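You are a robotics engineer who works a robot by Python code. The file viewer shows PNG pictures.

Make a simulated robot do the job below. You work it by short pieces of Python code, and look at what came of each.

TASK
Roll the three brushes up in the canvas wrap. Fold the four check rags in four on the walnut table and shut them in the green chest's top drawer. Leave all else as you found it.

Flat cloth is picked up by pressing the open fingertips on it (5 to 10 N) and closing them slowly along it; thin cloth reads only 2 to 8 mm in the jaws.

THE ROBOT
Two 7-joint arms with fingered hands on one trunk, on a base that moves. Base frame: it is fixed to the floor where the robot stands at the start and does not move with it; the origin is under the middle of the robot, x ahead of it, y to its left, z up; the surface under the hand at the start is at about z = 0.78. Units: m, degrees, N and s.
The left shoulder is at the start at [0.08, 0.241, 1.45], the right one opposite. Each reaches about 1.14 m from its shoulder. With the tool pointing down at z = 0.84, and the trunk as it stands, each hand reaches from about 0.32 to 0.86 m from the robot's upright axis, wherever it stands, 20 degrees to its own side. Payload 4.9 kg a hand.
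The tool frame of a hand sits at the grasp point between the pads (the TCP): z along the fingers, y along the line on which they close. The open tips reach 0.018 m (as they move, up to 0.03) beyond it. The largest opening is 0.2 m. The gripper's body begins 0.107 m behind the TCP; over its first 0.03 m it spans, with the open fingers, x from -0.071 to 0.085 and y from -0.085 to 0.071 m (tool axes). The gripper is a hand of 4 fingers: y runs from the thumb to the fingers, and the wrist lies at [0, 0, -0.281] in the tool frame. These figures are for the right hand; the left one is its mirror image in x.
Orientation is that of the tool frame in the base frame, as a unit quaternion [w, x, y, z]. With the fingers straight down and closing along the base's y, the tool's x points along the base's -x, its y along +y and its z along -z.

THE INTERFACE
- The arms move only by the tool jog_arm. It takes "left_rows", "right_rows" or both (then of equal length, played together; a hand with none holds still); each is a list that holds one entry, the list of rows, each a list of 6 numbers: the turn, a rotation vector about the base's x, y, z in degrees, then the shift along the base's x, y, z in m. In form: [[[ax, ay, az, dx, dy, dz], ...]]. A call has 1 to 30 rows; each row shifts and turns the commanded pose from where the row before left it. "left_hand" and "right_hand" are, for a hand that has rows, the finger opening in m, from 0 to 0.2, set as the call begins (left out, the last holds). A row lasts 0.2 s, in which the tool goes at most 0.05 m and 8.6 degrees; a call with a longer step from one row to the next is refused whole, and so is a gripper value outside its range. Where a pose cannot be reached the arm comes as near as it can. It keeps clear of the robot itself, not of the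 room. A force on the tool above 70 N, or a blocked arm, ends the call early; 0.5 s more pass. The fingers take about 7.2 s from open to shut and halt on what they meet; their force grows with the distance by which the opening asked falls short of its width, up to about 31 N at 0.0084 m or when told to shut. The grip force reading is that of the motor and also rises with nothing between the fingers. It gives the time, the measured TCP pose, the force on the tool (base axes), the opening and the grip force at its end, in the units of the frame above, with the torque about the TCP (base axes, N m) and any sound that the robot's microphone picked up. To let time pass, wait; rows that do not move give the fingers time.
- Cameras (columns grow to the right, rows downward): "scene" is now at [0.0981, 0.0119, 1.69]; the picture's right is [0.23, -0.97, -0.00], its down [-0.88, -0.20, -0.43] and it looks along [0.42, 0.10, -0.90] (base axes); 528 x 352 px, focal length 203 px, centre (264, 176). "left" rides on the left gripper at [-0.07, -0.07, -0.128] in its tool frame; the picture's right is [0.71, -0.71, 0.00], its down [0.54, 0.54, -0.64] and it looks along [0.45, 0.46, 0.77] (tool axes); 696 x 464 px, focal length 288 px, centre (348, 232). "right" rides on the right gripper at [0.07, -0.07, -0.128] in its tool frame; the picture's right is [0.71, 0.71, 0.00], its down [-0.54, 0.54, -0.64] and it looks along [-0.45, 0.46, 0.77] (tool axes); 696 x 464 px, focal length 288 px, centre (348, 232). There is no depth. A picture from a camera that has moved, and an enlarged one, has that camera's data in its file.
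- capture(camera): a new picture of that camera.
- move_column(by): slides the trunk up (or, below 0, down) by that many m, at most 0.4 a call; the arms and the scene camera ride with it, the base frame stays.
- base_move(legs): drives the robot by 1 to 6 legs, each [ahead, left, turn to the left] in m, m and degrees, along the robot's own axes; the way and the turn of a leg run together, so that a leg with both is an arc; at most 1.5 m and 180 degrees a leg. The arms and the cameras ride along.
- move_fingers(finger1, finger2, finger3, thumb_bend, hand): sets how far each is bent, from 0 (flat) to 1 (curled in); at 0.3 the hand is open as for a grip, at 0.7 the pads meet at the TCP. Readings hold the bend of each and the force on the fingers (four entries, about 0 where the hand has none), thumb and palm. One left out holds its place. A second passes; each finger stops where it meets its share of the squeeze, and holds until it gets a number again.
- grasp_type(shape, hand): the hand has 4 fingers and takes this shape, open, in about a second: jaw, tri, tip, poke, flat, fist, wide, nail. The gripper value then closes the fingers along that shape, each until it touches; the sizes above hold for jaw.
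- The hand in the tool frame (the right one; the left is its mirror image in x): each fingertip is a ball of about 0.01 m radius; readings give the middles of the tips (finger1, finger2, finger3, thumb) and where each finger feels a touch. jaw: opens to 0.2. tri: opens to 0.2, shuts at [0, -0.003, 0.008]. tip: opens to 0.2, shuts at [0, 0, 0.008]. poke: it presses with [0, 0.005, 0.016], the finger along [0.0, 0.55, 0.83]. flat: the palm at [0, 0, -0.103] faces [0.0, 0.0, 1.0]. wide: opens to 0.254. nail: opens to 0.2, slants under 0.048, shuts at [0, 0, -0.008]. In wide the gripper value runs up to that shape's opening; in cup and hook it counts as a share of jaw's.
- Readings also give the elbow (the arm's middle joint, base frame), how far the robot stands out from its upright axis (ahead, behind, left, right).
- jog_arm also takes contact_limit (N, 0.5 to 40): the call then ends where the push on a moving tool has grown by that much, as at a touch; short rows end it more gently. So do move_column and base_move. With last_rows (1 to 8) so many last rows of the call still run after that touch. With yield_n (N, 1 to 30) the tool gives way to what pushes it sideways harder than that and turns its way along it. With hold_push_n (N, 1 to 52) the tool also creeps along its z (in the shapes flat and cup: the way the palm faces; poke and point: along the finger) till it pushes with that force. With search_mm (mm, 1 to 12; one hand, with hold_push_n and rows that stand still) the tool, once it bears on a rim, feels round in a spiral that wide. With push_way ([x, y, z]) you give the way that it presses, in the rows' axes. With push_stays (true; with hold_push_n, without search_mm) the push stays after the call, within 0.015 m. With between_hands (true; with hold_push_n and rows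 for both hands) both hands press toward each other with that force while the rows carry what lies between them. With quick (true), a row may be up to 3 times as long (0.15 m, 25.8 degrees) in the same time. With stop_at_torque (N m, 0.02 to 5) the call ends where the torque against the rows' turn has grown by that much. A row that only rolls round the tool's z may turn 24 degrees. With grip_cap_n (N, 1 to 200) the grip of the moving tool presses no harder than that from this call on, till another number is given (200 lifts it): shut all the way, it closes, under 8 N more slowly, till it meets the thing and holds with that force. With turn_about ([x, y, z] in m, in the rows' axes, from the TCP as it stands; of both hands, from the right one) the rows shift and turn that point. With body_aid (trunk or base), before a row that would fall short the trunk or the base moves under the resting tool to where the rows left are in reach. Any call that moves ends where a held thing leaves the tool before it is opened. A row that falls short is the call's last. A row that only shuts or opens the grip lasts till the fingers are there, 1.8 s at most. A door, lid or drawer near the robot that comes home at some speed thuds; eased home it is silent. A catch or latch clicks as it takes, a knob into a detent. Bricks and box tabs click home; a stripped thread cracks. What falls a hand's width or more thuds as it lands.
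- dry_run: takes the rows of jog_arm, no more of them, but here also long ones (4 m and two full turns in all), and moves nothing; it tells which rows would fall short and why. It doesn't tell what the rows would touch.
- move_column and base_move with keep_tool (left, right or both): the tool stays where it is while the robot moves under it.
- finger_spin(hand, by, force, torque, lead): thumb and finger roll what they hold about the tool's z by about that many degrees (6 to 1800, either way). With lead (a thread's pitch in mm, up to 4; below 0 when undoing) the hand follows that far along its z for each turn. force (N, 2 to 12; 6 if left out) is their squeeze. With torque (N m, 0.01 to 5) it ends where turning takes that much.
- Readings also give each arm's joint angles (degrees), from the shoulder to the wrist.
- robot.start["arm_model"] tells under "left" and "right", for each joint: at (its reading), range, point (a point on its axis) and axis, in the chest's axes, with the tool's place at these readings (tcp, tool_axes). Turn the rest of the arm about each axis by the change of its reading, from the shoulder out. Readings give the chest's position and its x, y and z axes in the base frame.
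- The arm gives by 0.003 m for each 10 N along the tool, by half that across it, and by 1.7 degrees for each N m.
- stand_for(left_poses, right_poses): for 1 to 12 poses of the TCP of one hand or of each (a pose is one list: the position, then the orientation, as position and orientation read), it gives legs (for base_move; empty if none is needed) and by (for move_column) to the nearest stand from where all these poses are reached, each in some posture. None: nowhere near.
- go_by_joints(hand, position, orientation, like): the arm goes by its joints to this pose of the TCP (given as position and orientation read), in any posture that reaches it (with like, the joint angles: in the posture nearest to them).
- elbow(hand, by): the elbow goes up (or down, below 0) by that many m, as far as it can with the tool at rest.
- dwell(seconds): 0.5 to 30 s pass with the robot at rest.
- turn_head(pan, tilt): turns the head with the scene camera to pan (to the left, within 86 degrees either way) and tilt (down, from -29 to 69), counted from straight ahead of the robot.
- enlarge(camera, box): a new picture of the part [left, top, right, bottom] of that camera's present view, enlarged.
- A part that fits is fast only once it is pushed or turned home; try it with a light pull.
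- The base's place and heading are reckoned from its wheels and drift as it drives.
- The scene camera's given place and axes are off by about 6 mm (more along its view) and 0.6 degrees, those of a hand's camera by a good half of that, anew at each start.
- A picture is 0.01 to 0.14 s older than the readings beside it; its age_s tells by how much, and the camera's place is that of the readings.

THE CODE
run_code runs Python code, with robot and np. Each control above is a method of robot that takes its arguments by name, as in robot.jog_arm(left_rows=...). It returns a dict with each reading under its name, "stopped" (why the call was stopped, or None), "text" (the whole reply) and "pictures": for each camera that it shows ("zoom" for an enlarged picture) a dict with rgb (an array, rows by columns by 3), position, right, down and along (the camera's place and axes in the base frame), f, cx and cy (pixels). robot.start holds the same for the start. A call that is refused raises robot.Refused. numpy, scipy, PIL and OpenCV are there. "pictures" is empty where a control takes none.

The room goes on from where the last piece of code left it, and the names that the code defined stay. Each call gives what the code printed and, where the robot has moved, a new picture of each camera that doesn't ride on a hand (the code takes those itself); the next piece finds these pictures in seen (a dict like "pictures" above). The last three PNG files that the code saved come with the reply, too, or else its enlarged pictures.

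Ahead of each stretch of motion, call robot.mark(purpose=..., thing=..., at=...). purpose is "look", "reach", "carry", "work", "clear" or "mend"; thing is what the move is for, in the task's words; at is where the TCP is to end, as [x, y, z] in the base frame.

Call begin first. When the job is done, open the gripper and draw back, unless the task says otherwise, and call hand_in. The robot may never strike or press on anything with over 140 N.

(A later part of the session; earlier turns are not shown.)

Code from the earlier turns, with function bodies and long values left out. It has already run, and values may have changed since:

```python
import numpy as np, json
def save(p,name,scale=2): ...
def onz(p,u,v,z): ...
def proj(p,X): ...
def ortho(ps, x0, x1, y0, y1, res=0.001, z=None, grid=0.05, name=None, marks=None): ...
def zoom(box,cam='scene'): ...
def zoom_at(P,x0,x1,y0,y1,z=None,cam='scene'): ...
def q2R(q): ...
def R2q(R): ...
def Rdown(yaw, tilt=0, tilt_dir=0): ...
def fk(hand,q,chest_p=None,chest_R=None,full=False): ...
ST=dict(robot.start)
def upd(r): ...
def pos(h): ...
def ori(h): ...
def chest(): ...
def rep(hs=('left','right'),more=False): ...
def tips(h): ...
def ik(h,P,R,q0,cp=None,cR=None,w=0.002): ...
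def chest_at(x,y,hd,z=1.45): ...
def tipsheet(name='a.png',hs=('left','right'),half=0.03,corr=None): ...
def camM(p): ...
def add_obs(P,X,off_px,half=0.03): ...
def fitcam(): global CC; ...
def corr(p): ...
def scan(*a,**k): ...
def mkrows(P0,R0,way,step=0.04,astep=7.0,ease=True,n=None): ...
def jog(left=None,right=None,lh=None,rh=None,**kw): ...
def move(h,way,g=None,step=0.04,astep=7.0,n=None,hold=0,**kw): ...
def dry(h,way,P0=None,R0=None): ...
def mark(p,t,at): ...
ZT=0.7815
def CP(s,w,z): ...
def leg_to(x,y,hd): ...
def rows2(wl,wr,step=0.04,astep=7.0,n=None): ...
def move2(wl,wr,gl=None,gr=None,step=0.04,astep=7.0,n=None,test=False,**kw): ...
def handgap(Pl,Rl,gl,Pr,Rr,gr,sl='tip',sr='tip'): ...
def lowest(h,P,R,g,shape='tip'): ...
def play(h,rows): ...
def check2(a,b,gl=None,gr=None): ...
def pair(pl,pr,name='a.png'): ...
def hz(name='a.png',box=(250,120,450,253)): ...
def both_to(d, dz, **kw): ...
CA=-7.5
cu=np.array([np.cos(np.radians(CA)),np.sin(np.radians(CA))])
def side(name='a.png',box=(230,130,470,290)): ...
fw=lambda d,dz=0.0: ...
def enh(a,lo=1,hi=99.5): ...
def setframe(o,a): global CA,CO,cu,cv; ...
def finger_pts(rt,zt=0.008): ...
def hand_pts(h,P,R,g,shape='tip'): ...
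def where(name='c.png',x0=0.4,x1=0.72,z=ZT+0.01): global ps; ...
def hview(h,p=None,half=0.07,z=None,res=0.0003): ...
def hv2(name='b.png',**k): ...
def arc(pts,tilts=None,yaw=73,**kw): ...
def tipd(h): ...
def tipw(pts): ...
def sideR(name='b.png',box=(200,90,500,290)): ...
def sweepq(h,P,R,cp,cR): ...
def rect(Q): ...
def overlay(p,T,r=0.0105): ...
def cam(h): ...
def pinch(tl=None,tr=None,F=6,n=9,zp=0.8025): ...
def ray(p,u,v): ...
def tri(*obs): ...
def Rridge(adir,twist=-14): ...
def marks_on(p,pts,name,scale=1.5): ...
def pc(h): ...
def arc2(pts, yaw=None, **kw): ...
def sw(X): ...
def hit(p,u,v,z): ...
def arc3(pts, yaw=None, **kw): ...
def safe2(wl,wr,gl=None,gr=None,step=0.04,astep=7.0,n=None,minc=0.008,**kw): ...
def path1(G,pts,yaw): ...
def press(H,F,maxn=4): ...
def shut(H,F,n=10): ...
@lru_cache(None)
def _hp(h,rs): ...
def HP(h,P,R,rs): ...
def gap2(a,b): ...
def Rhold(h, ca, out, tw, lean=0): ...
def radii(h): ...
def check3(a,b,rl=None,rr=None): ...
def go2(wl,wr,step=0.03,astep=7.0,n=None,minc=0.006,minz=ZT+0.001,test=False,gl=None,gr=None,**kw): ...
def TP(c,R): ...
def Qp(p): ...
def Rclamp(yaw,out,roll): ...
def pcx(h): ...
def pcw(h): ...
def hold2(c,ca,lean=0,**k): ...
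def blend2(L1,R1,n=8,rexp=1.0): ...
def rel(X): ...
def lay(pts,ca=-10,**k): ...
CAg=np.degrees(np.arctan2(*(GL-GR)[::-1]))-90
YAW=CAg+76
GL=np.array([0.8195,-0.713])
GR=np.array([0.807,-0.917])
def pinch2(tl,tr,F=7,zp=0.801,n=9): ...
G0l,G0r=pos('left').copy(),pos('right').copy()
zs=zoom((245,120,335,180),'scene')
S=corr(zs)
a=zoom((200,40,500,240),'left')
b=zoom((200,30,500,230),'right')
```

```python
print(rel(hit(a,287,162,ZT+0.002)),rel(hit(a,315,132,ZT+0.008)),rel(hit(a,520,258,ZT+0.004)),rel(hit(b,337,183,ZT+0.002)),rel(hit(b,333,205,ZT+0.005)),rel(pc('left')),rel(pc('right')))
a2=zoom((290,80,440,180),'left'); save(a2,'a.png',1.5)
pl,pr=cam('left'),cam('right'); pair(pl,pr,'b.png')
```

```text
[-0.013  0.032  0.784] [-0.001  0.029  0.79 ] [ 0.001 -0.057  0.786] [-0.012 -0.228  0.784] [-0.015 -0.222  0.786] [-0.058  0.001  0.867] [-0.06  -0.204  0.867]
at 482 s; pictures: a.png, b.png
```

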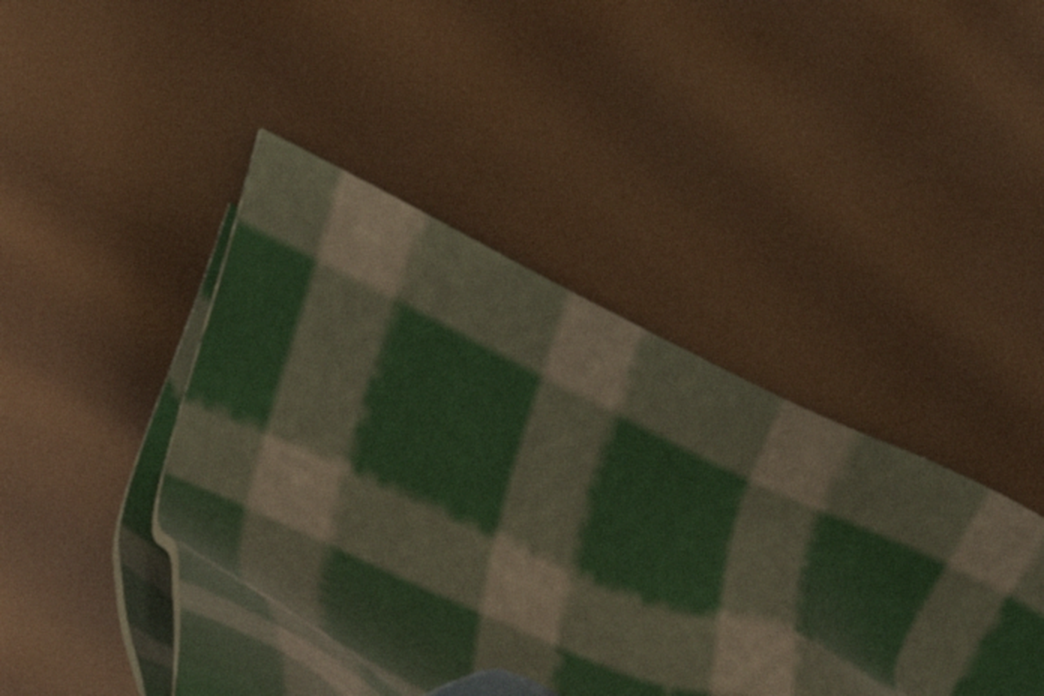

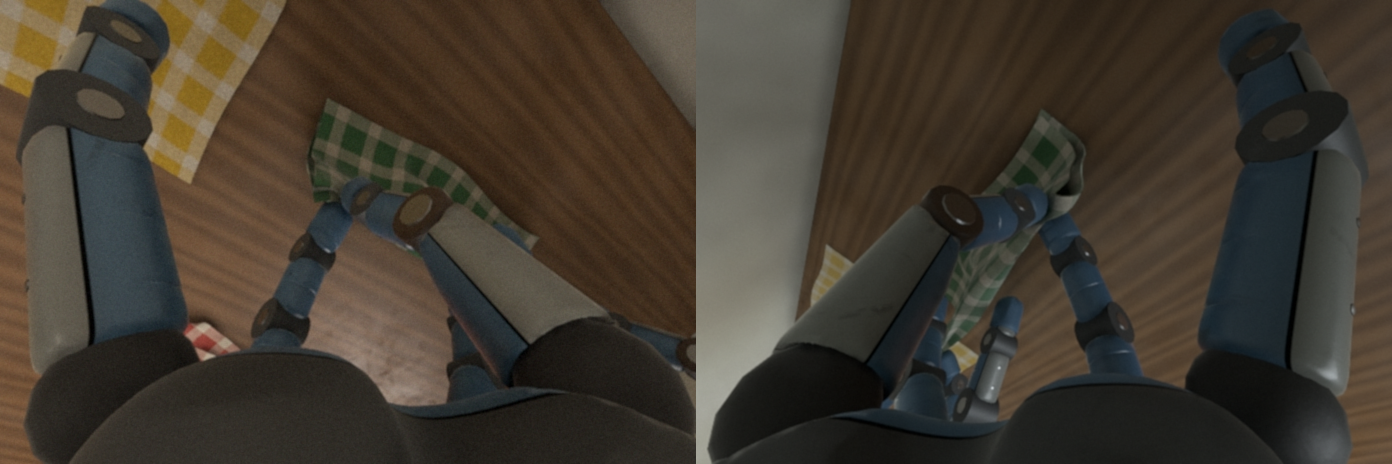

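```python
def arcw(pts,tilts,yaw):
    return ([(np.array([*(G0l[:2]+cu*d),z]),Rdown(yaw,-t,CA)) for (d,z),t in zip(pts,tilts)],[(np.array([*(G0r[:2]+cu*d),z]),Rdown(yaw,-t,CA)) for (d,z),t in zip(pts,tilts)])
safe2(*arcw([(-0.09,0.845),(-0.118,0.817)],[-19,-17],YAW),step=0.014)
mark('clear','green check rag',[*(G0l[:2]-cu*0.15),0.86])
safe2(*arcw([(-0.142,0.821)],[-15],YAW),gl=0.045,gr=0.045,n=8)
wl,wr=arcw([(-0.155,0.83),(-0.145,0.87)],[-10,0],YAW)
wr[1]=(wr[1][0]+[0.01,-0.04,0.02],wr[1][1])
safe2(wl,wr,step=0.016)
rep(['left','right'])
hv2('c.png',half=0.2,res=0.0006)
ps=scan(0.62,0.90,-1.0,-0.62,0.15)
im=ortho(ps,0.62,0.90,-1.0,-0.62,res=0.0005,name='b.png',z=ZT+0.004,grid=0.02)
```

```text
t 488.9 stopped None base [0.0822, -0.5483, -7.9] chest z 1.4486
  left [0.675, -0.7067, 0.8693] z [-0. -0. -1.] y [-0.96  0.29  0.  ] F [-0.1, -2.6, -1.2] gap 0.0453 grip 0.0 ff [0.0, 0.0, 0.1, 0.0, 0.0, 0.0] q [13.8, 71.3, -107.9, 86.8, 71.2, -71.9, -109.7]
  right [0.672, -0.95, 0.8907] z [ 0.  0. -1.] y [-0.96  0.28  0.  ] F [-0.2, 0.2, -2.2] gap 0.0456 grip 0.1 ff [0.0, 0.0, 0.2, 0.0, 0.1, 0.1] q [52.6, 82.1, -118.4, 98.1, 76.7, -63.3, -120.8]
at 489 s; pictures: scene, c.png, b.png
```

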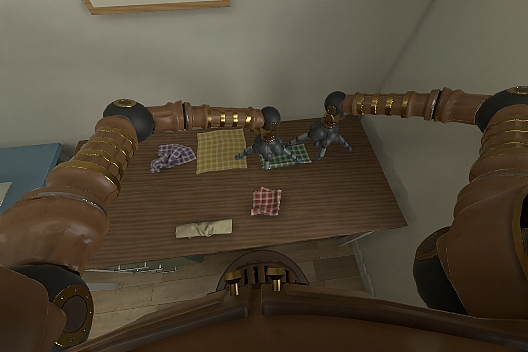

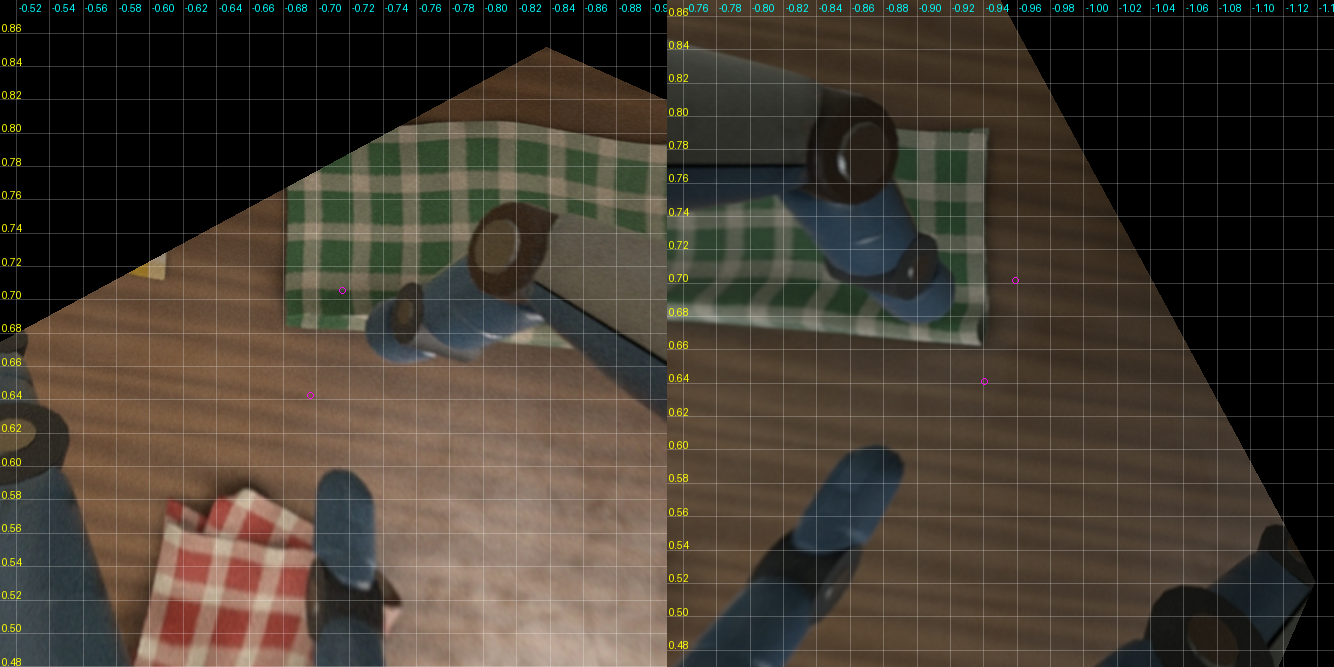

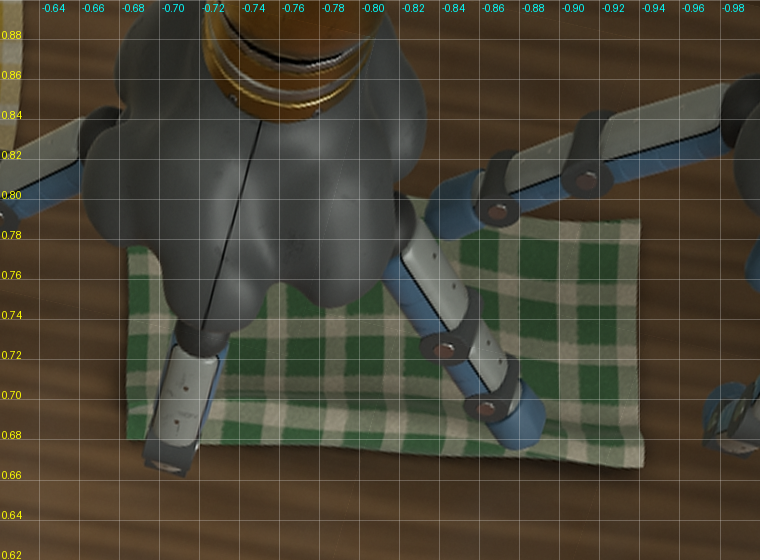

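```python
A2=177.0; C3=np.array([0.773,-0.812])
wl=[(np.array([0.68,-0.56,0.92]),Rhold('left',-5,10,0)),(np.array([0.70,-0.50,0.94]),Rhold('left',-5,25,0))]
wr=[(np.array([0.73,-0.93,0.89]),Rdown(110)),(np.array([*C3,0.84]),Rdown(A2))]
a_,b_=rows2(wl,wr,0.03,7.5,None); print(len(a_),check2(a_,b_),move2(wl,wr,step=0.03,astep=7.5,test=True)[:40])
print(ik('right',np.array([*C3,0.80]),Rdown(A2),np.array(ST['right_joint angles'])+[0,0,0,0,0,0,90]))
```

```text
16 [0.041 0.037 0.031 0.026 0.02  0.019 0.023 0.034 0.052 0.071 0.09  0.11
 0.112 0.118 0.125 0.129] right hand would fall short: row 9, 10, 
(array([ 33.4,  56.7, -94.7,  71.8,  59. , -76.2, 128.7]), 2.217779542087935e-05, 0.009623151877292853)
at 489 s; pictures: scene
```

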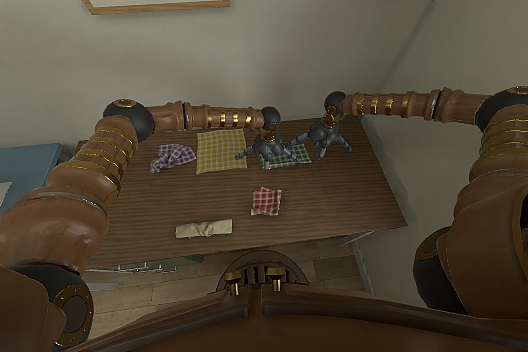

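```python
A2=-3.0
wl=[(np.array([0.68,-0.57,0.92]),Rhold('left',-5,10,0)),(np.array([0.70,-0.50,0.94]),Rhold('left',-5,25,0))]
wr=[(np.array([0.73,-0.92,0.885]),Rdown(40)),(np.array([*C3,0.835]),Rdown(A2))]
mark('reach','green check rag',[*C3,0.80])
safe2(wl,wr,gr=0.047,step=0.025,astep=7)
rep(['left','right'],True)
pr=cam('right'); tp=tips('right')
ortho(pr,0.64,0.86,-0.98,-0.64,res=0.0005,name='a.png',marks=[tp[1],tp[3]],z=ZT+0.004,grid=0.02)
ps=scan(0.62,0.90,-1.0,-0.62,0.15)
ortho(ps,0.64,0.86,-0.98,-0.64,res=0.0005,name='b.png',marks=[tp[1],tp[3]],z=ZT+0.004,grid=0.02)
pl=cam('left'); ortho(pl,0.64,0.86,-0.98,-0.64,res=0.0005,name='c.png',marks=[tp[1],tp[3]],z=ZT+0.004,grid=0.02)
```

```text
t 492.7 stopped None base [0.0822, -0.5483, -7.9] chest z 1.4495
  left [0.7009, -0.4993, 0.9392] z [-0.04 -0.42 -0.91] y [-1.    0.09  0.  ] F [0.2, -1.0, 0.9] gap 0.0453 grip 0.0 ff [0.0, 0.0, 0.0, 0.1, 0.1, 0.1] q [56.3, 70.7, -108.1, 106.8, 80.8, -58.5, -126.8]
    tips [[-0.1434, -0.0004, -0.0104], [-0.0007, 0.0336, 0.0089], [0.1454, -0.0002, -0.0129], [-0.0002, -0.0318, 0.0071]] bend [0.0, 0.61, 0.0, 0.61] T [0.11, 0.2, 0.26] elbow [0.495, -0.036, 1.289]
  right [0.7735, -0.8114, 0.8352] z [-0.01 -0.   -1.  ] y [ 0.06  1.   -0.  ] F [1.3, -1.5, 0.8] gap 0.0474 grip 0.0 ff [0.0, 0.0, 0.0, 0.1, 0.0, 0.0] q [32.4, 69.8, -108.5, 76.5, 73.3, -68.5, -44.1]
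    tips [[0.1458, 0.0001, -0.0129], [0.0005, 0.0334, 0.0077], [-0.1442, 0.0, -0.0122], [0.0002, -0.0331, 0.008]] bend [0.0, 0.61, 0.0, 0.61] T [0.05, 0.2, 0.08] elbow [0.464, -1.038, 1.283]
at 493 s; pictures: scene, a.png, b.png, c.png
```

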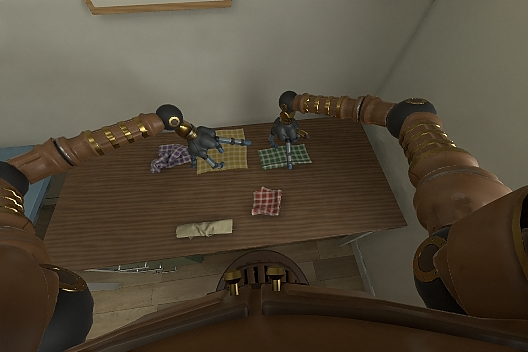

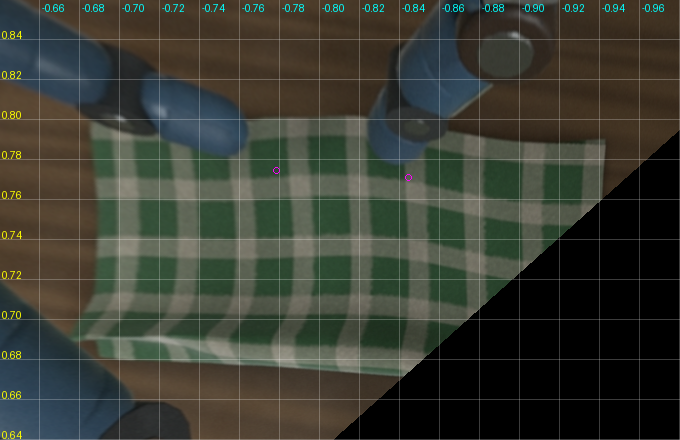

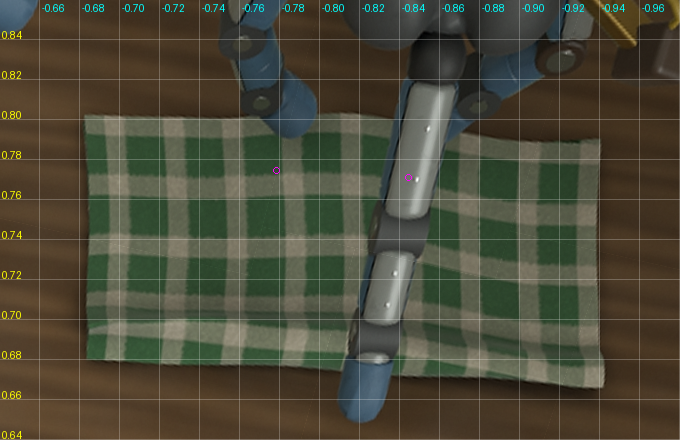

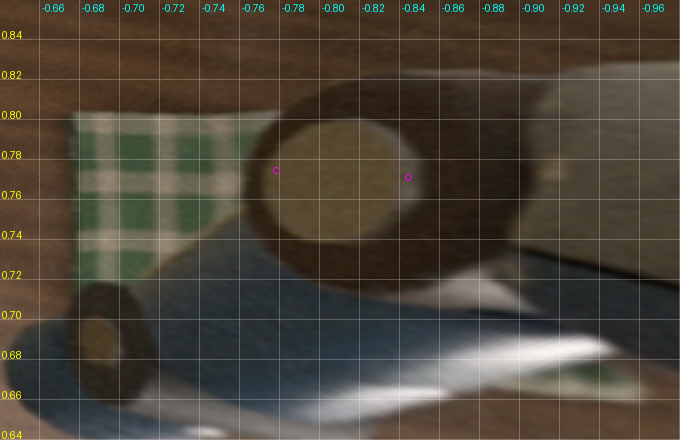

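```python
C3=np.array([0.770,-0.8145])
pinch2(None,C3,F=8,zp=0.8003)
a=zoom((200,90,500,290),'right')
C3=pos('right')[:2].copy()
mark('work','green check rag',[*C3,0.95])
move('right',[(np.array([*C3,0.84]),Rdown(A2))],step=0.01)
rep(['right'],True); print(tipd('right'))
b=zoom((170,40,530,280),'right'); pair(a,b,'a.png')
zs=zoom((250,130,325,180),'scene'); save(zs,'c.png',2)
```

```text
pressed [('right', 0.8001, 7.6)] 0
shut [('right', 0.8004, 8.2, 0.0198, 30.4)]
t 501.2 stopped None base [0.0822, -0.5483, -7.9] chest z 1.4487
  right [0.7696, -0.8158, 0.8368] z [-0.01 -0.   -1.  ] y [ 0.06  1.   -0.  ] F [-0.2, -0.3, -1.1] gap 0.0 grip 31.2 ff [0.0, 0.0, 0.0, 0.0, 0.1, 0.1] q [33.4, 69.8, -108.3, 77.6, 72.8, -68.9, -44.0]
    tips [[0.1154, 0.0003, 0.0056], [-0.0006, 0.012, 0.0079], [-0.1162, -0.0001, 0.0065], [-0.0004, -0.0078, 0.0074]] bend [0.27, 0.69, 0.26, 0.7] T [-0.19, -0.17, 0.13] elbow [0.46, -1.044, 1.282]
0.0198
at 501 s; pictures: scene, a.png, c.png
```

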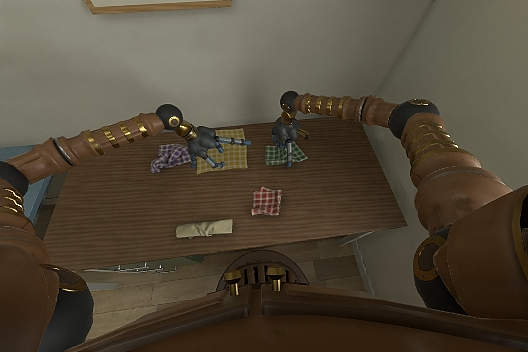

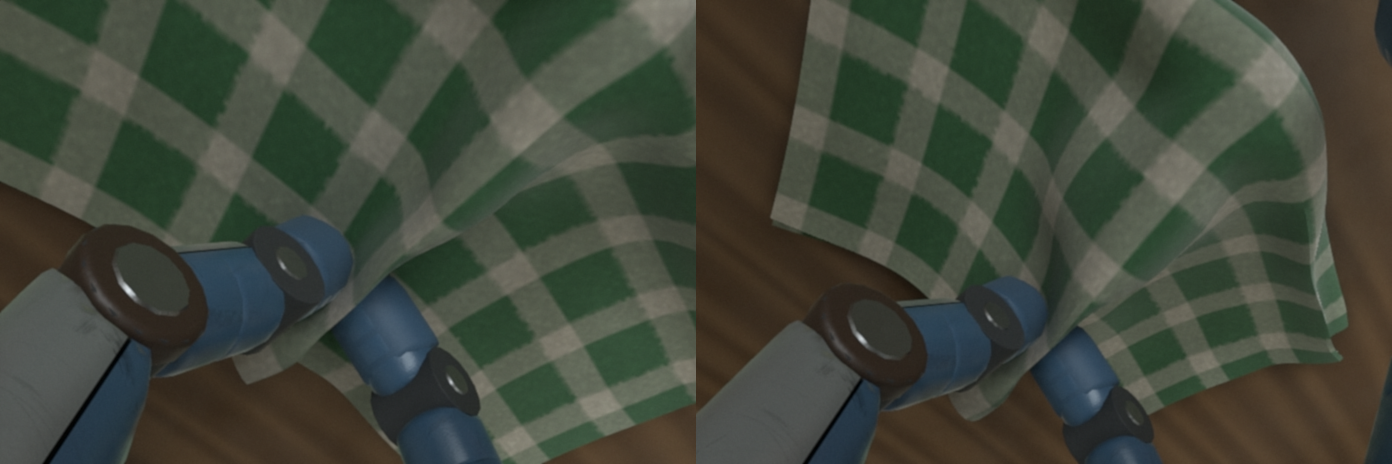

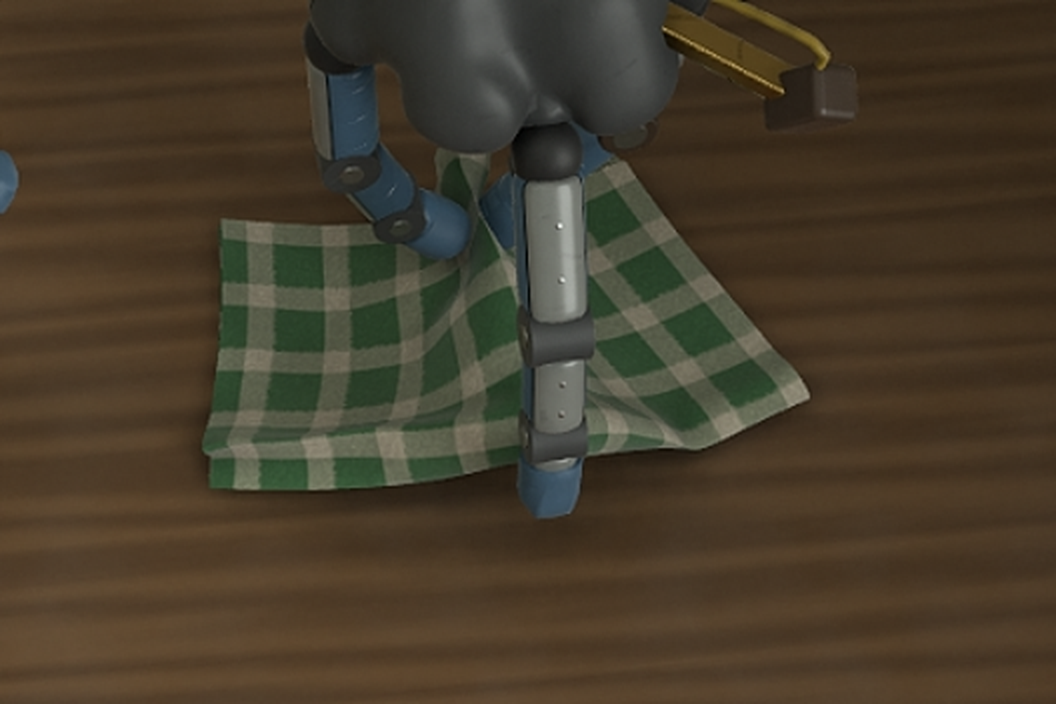

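```python
upd(robot.move_fingers(finger1=0.56,finger3=0.47,finger2=0.76,thumb_bend=0.76,hand='right'))
upd(robot.move_fingers(finger1=0.47,finger3=0.57,finger2=0.59,thumb_bend=0.59,hand='left'))
rep(['left','right'],True); print(tipd('right'))
for out in (34,37):
  best=[]
  for tl in range(-30,35,10):
    for tr in range(-30,35,10):
      Rl,Rr=Rhold('left',0,out,tl),Rhold('right',0,out,180+tr)
      Pl,_=TP([0,0.037,0],Rl); Pr,_=TP([0,-0.037,0],Rr)
      g=min(gap2(HP('left',Pl,Rl,(.066,q,.043,q)),HP('right',Pr,Rr,(.045,q,.066,q))) for q in (0.01,0.028))
      best.append((round(float(g),3),tl,tr))
  print(out,sorted(best)[::-1][:8])
```

```text
t 503.8 stopped None base [0.0822, -0.5483, -7.9] chest z 1.4487
  left [0.7007, -0.4994, 0.9395] z [-0.04 -0.42 -0.91] y [-1.    0.09  0.  ] F [0.5, -0.4, 0.3] gap 0.1014 grip 0.1 ff [0.0, 0.0, 0.0, 0.1, 0.1, 0.0] q [56.3, 70.7, -108.0, 107.0, 80.8, -58.5, -126.7]
    tips [[-0.11, 0.0002, 0.0098], [0.0001, 0.0372, 0.0078], [0.0921, 0.0, 0.0176], [-0.0003, -0.0361, 0.0082]] bend [0.29, 0.59, 0.35, 0.59] T [-0.14, 0.25, 0.23] elbow [0.495, -0.036, 1.289]
  right [0.77, -0.8156, 0.8371] z [-0.  0. -1.] y [0.05 1.   0.  ] F [0.2, -1.0, -0.9] gap 0.0316 grip 0.0 ff [0.0, 0.1, 0.0, 0.0, 0.0, 0.0] q [33.7, 69.8, -108.3, 77.9, 72.7, -68.6, -44.3]
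    tips [[0.0459, 0.0003, 0.0086], [0.0004, 0.0103, 0.0074], [-0.068, 0.0001, 0.0089], [0.0001, -0.0085, 0.0066]] bend [0.56, 0.7, 0.47, 0.69] T [0.05, 0.14, 0.02] elbow [0.459, -1.045, 1.282]
0.0188
34 [(0.012, 20, 30), (0.012, -20, -30), (0.011, 30, 20), (0.011, 20, 20), (0.011, 10, 30), (0.011, -10, -30), (0.011, -20, -20), (0.011, -30, -20)]
37 [(0.015, 20, 30), (0.015, -20, -30), (0.014, 30, 20), (0.014, -30, -20), (0.011, 30, 30), (0.011, 30, 10), (0.011, 20, 20), (0.011, 10, 30)]
at 504 s; pictures: scene
```

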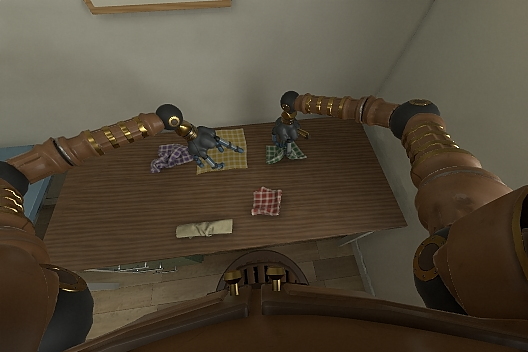

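```python
ca=-3
wr=[TP([0.76,-0.81,0.925],Rdown(-15)),TP([0.73,-0.795,0.96],Rhold('right',ca,15,180+35)),TP([0.70,-0.78,0.96],Rhold('right',ca,32,180))]
wl=[TP([0.703,-0.53,0.94],Rhold('left',ca,42,0)),TP([0.706,-0.57,0.942],Rhold('left',ca,60,0)),TP([0.708,-0.62,0.945],Rhold('left',ca,75,0))]
mark('work','green check rag',list(wr[-1][0]))
go2(wl,wr,step=0.02,astep=6)
rep(['left','right'],True); print(tipd('right'),ST['right_elbow'])
zl=zoom((200,80,530,300),'left'); save(zl,'a.png',1.5)
zr=zoom((230,30,590,270),'right'); save(zr,'b.png',1.5)
zs=zoom((245,120,320,170),'scene'); save(zs,'c.png',2)
```

```text
t 509.2 stopped None base [0.0822, -0.5483, -7.9] chest z 1.4495
  left [0.7087, -0.6125, 0.9482] z [-0.04 -0.96 -0.26] y [-1.    0.04  0.  ] F [1.0, -2.0, -2.4] gap 0.062 grip 0.1 ff [0.0, 0.0, 0.1, 0.1, 0.0, 0.0] q [63.6, 25.2, -80.5, 87.7, 97.8, -68.9, -172.0]
    tips [[-0.0669, -0.0001, 0.0084], [0.0001, 0.0372, 0.0078], [0.0594, -0.0006, 0.0151], [-0.0003, -0.0361, 0.0082]] bend [0.47, 0.59, 0.49, 0.59] T [-0.49, 0.44, 0.29] elbow [0.333, -0.183, 1.048]
  right [0.6995, -0.7841, 0.9667] z [ 0.03  0.53 -0.85] y [ 1.   -0.05 -0.  ] F [4.0, -1.8, 0.7] gap 0.0313 grip 0.0 ff [0.1, 0.1, 0.1, 0.0, 0.0, 0.1] q [56.7, 61.5, -95.0, 97.8, 87.2, -70.6, 32.9]
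    tips [[0.045, 0.0003, 0.0095], [0.0024, 0.0114, 0.007], [-0.068, 0.0001, 0.0089], [-0.0007, -0.0084, 0.0077]] bend [0.56, 0.7, 0.47, 0.69] T [0.04, 0.67, 0.6] elbow [0.327, -1.135, 1.233]
0.0201 [0.327, -1.135, 1.233]
at 509 s; pictures: scene, a.png, b.png, c.png
```

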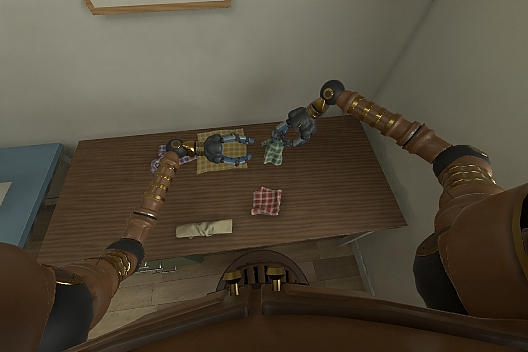

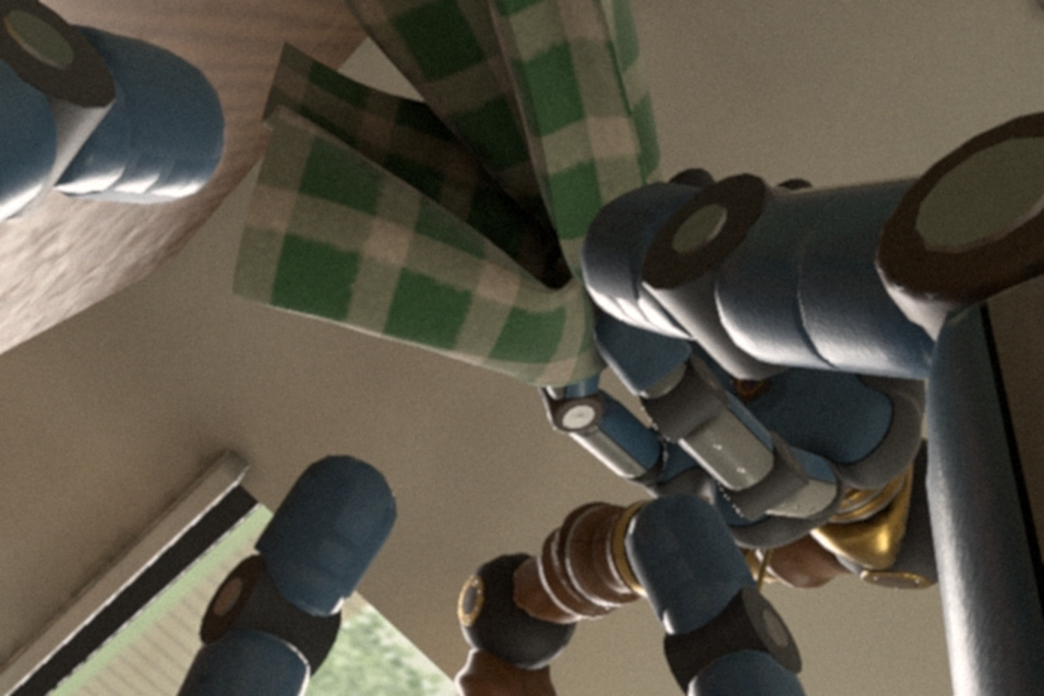

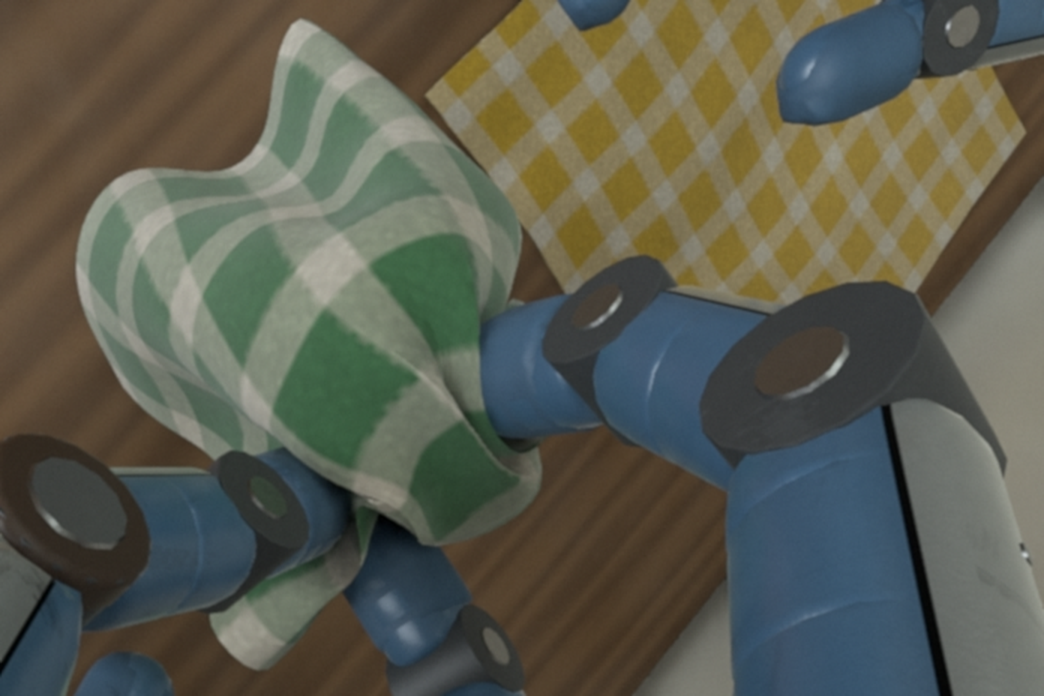

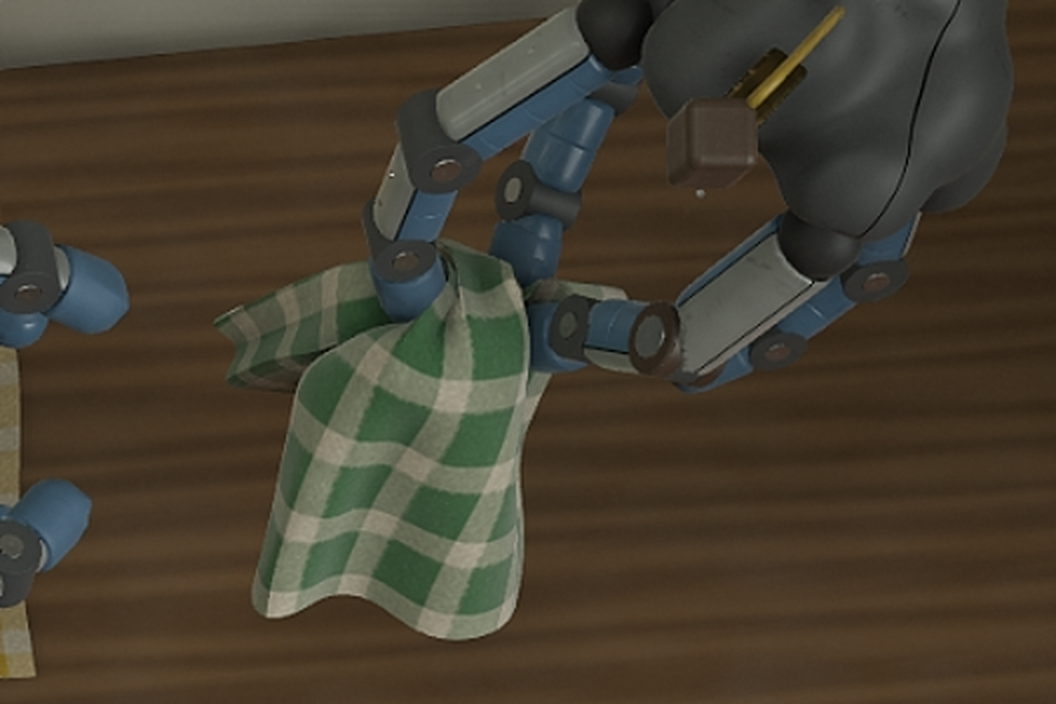

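```python
upd(robot.move_fingers(finger1=0.30,hand='right'))
rep(['right'],True); print(tipd('right'))
zl=zoom((200,40,560,280),'left'); save(zl,'a.png',1.5)
zr=zoom((230,30,590,270),'right'); save(zr,'b.png',1.5)
zs=zoom((245,120,320,170),'scene'); save(zs,'c.png',2)
```

```text
t 510.7 stopped None base [0.0822, -0.5483, -7.9] chest z 1.4495
  right [0.6994, -0.7841, 0.9668] z [ 0.03  0.53 -0.85] y [ 1.   -0.05 -0.  ] F [4.1, -1.7, 0.7] gap 0.0834 grip 0.2 ff [0.1, 0.0, 0.0, 0.0, 0.0, 0.0] q [56.7, 61.5, -95.0, 97.8, 87.2, -70.6, 32.9]
    tips [[0.0984, -0.0005, 0.0089], [0.0033, 0.012, 0.0059], [-0.068, 0.0001, 0.0089], [0.0, -0.0086, 0.0071]] bend [0.35, 0.7, 0.47, 0.7] T [0.04, 0.67, 0.6] elbow [0.327, -1.135, 1.233]
0.0209
at 512 s; pictures: scene, a.png, b.png, c.png
```

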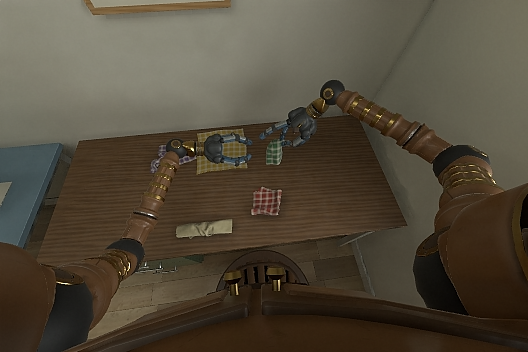

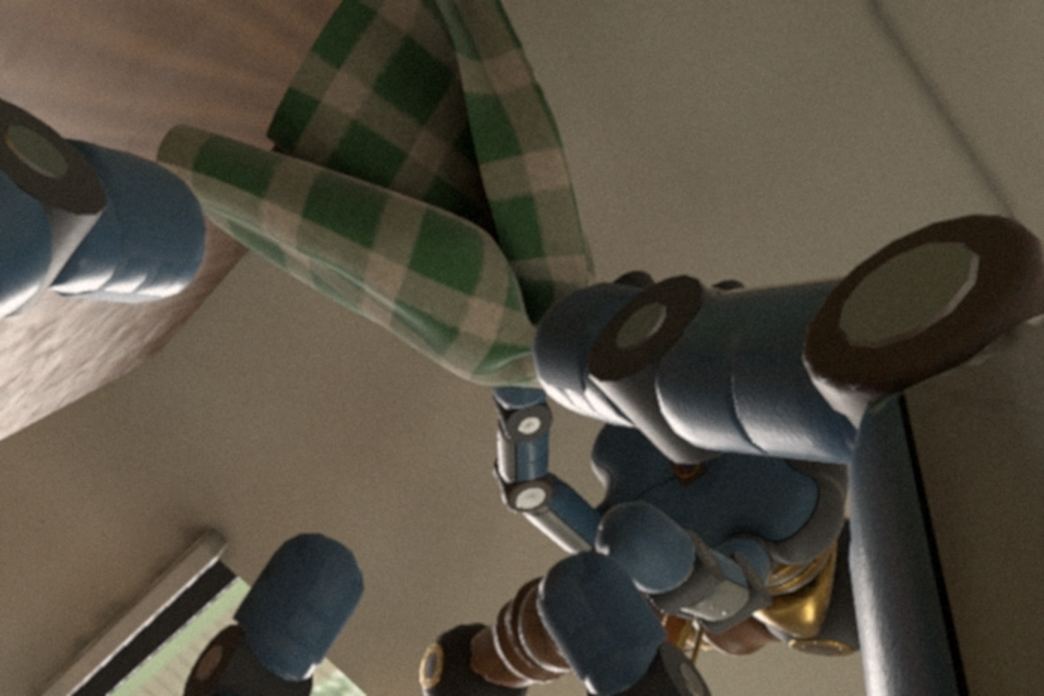

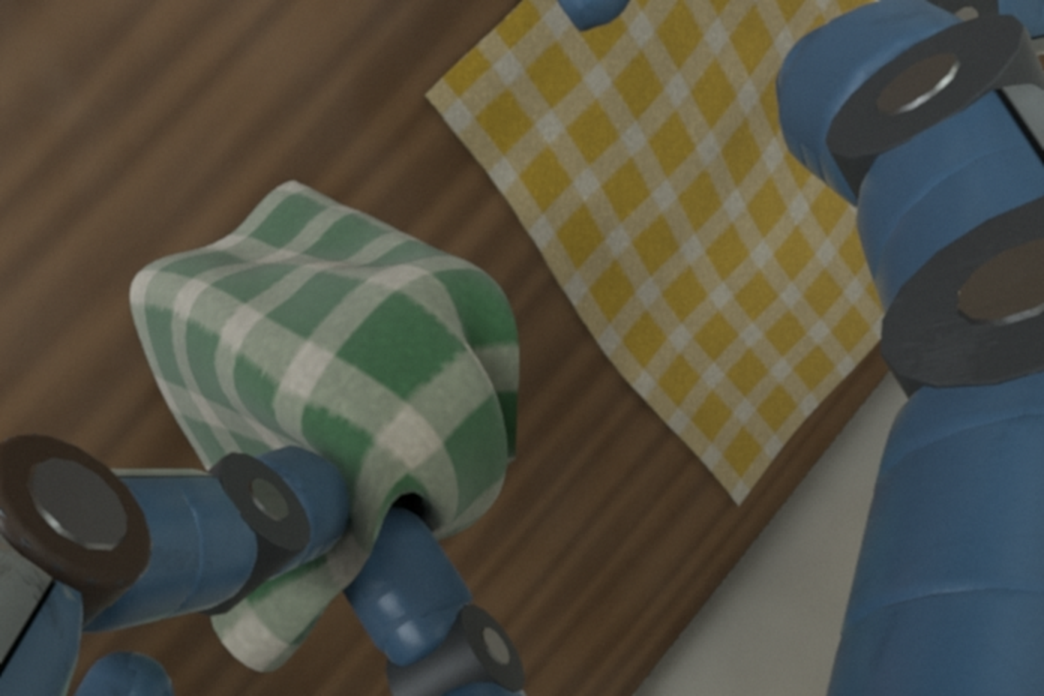

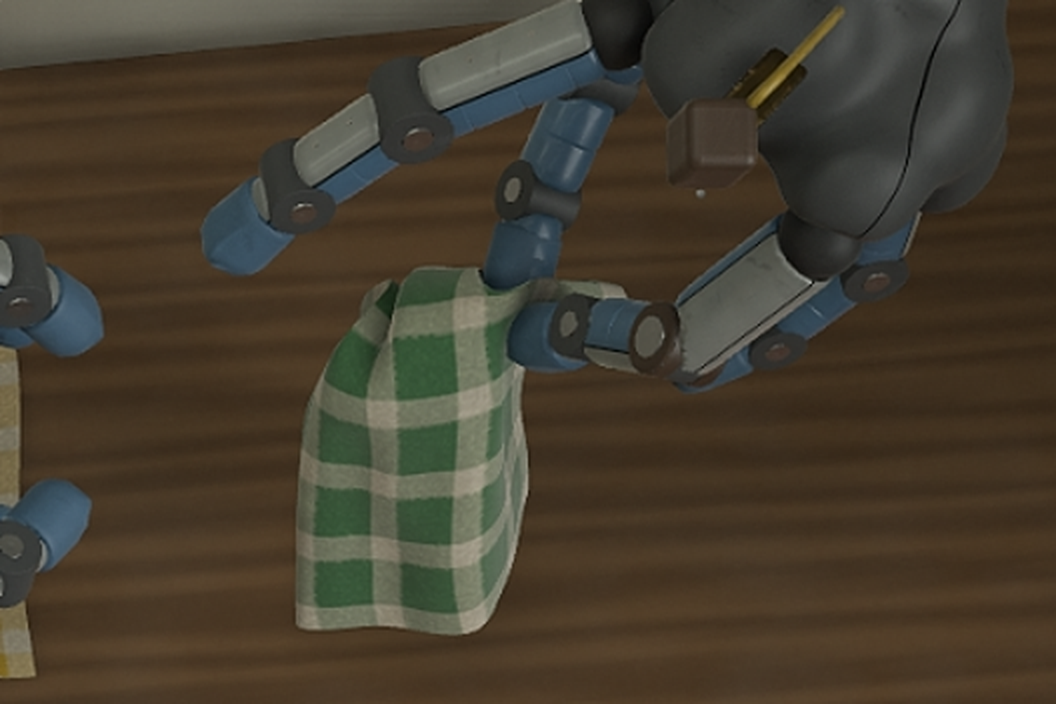

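```python
S=corr(zs)
print('A',pcw('right'))
print('near tube end',tri((S,298/2,628/2),(zr,292/1.5,182/1.5)),tri((S,298/2,628/2),(zl,175/1.5,128/1.5)))
print('5x7',tri((S,470/2,310/2),(zr,405/1.5,445/1.5)))
print('5x6',tri((S,388/2,322/2),(zr,485/1.5,375/1.5)))
print('6x6',tri((S,382/2,412/2),(zr,405/1.5,280/1.5)),tri((S,382/2,412/2),(zl,480/1.5,320/1.5)))
print('kink?',tri((S,385/2,283/2),(zr,515/1.5,458/1.5)))
z2=zoom((330,100,450,200),'left'); save(z2,'a.png',1.5)
z3=zoom((350,100,450,200),'right'); save(z3,'b.png',1.5)
z4=zoom((262,133,292,153),'scene'); save(z4,'c.png',2)
```

```text
A [ 0.70134272 -0.77937058  0.96213943]
near tube end (array([ 0.6711, -0.6978,  0.8471]), [0.0012, 0.0012]) (array([ 0.6815, -0.703 ,  0.8372]), [0.0056, 0.0056])
5x7 (array([ 0.6984, -0.7598,  0.968 ]), [0.0016, 0.0016])
5x6 (array([ 0.7093, -0.736 ,  0.9559]), [0.0007, 0.0007])
6x6 (array([ 0.687 , -0.7285,  0.9416]), [0.0003, 0.0003]) (array([ 0.7006, -0.7326,  0.9317]), [0.0061, 0.0061])
kink? (array([ 0.7344, -0.7417,  0.9431]), [0.0003, 0.0003])
at 513 s; pictures: a.png, b.png, c.png
```

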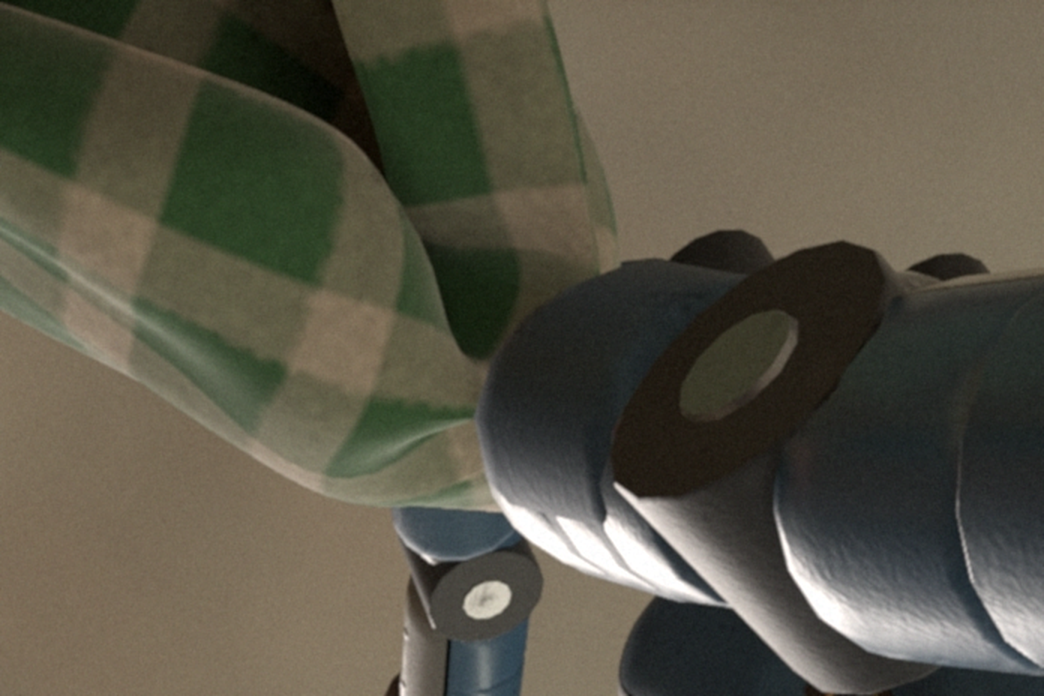

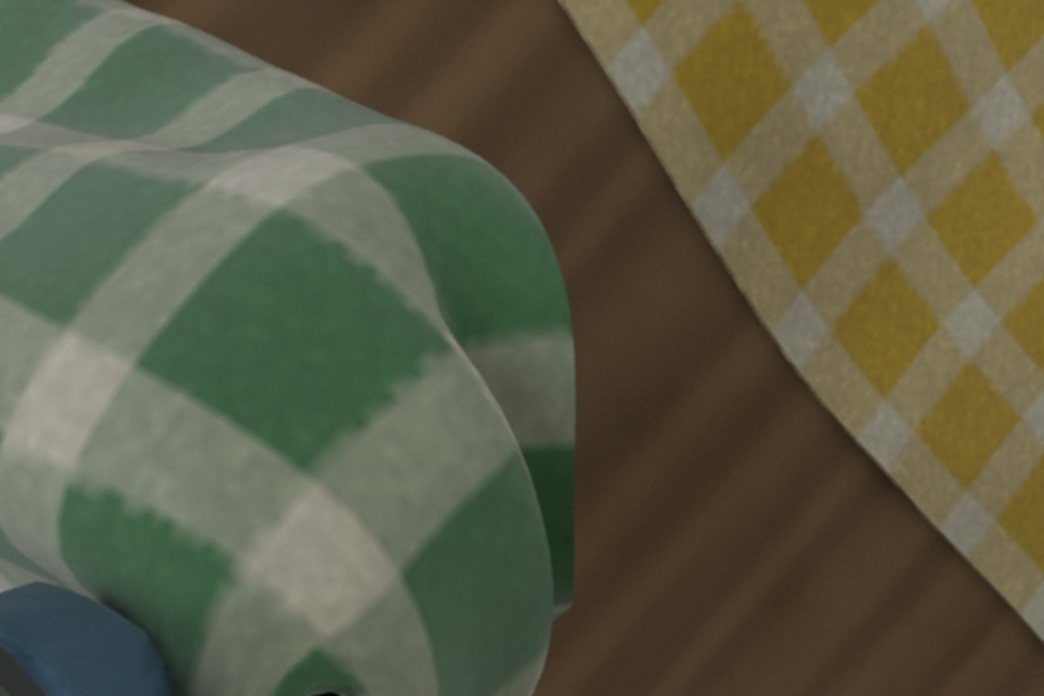

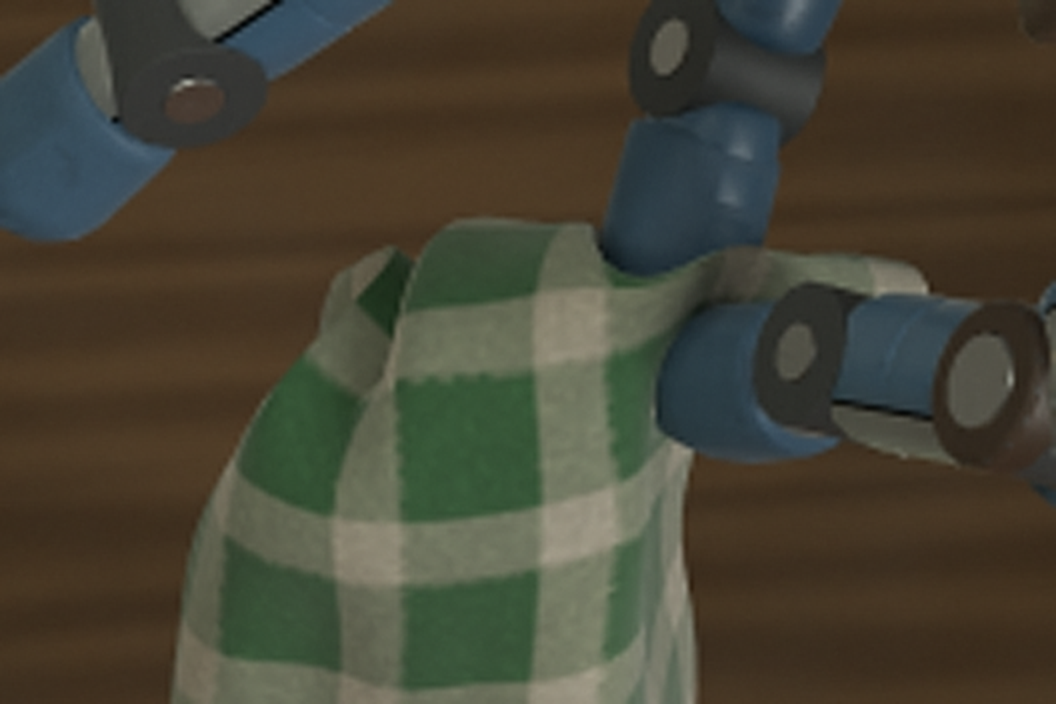

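```python
S4=corr(z4)
Z={}
Z['6x5']=tri((S4,228/2,490/2),(z2,340/1.5,340/1.5))
Z['6x6']=tri((S4,368/2,552/2),(z2,305/1.5,462/1.5),(z3,285/1.5,175/1.5))
Z['5x5']=tri((S4,322/2,345/2),(z3,572/1.5,390/1.5))
Z['5x6']=tri((S4,395/2,350/2),(z2,470/1.5,450/1.5))
Z['corner']=tri((S4,392/2,250/2),(z3,570/1.5,605/1.5))
Z['7x5']=[hit(z2,115/1.5,225/1.5,z).round(3) for z in (0.89,0.90,0.91)]
for k,v in Z.items(): print(k,v)
o,d=ray(z2,560/1.5,215/1.5); print('far arm crossing',[(o+d*(y-o[1])/d[1]).round(3) for y in (-0.72,-0.735,-0.75,-0.765)])
o,d=ray(z2,470/1.5,355/1.5); print('notch',[(o+d*(y-o[1])/d[1]).round(3) for y in (-0.72,-0.735,-0.75,-0.765)])
pl=cam('left'); save(pl,'a.png',1.5)
```

```text
6x5 (array([ 0.7103, -0.7139,  0.931 ]), [0.0011, 0.0011])
6x6 (array([ 0.6884, -0.7291,  0.9405]), [0.0009, 0.0038, 0.0031])
5x5 (array([ 0.7162, -0.7286,  0.9506]), [0.0003, 0.0003])
5x6 (array([ 0.7084, -0.7368,  0.9562]), [0.0007, 0.0007])
corner (array([ 0.7309, -0.7427,  0.9485]), [0.0009, 0.0009])
7x5 [array([ 0.577, -1.064,  0.89 ]), array([ 0.668, -0.806,  0.9  ]), array([ 0.758, -0.548,  0.91 ])]
far arm crossing [array([ 0.739, -0.72 ,  0.939]), array([ 0.736, -0.735,  0.94 ]), array([ 0.734, -0.75 ,  0.942]), array([ 0.731, -0.765,  0.943])]
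notch [array([ 0.72 , -0.72 ,  0.944]), array([ 0.716, -0.735,  0.946]), array([ 0.713, -0.75 ,  0.948]), array([ 0.709, -0.765,  0.95 ])]
at 513 s; pictures: a.png
```

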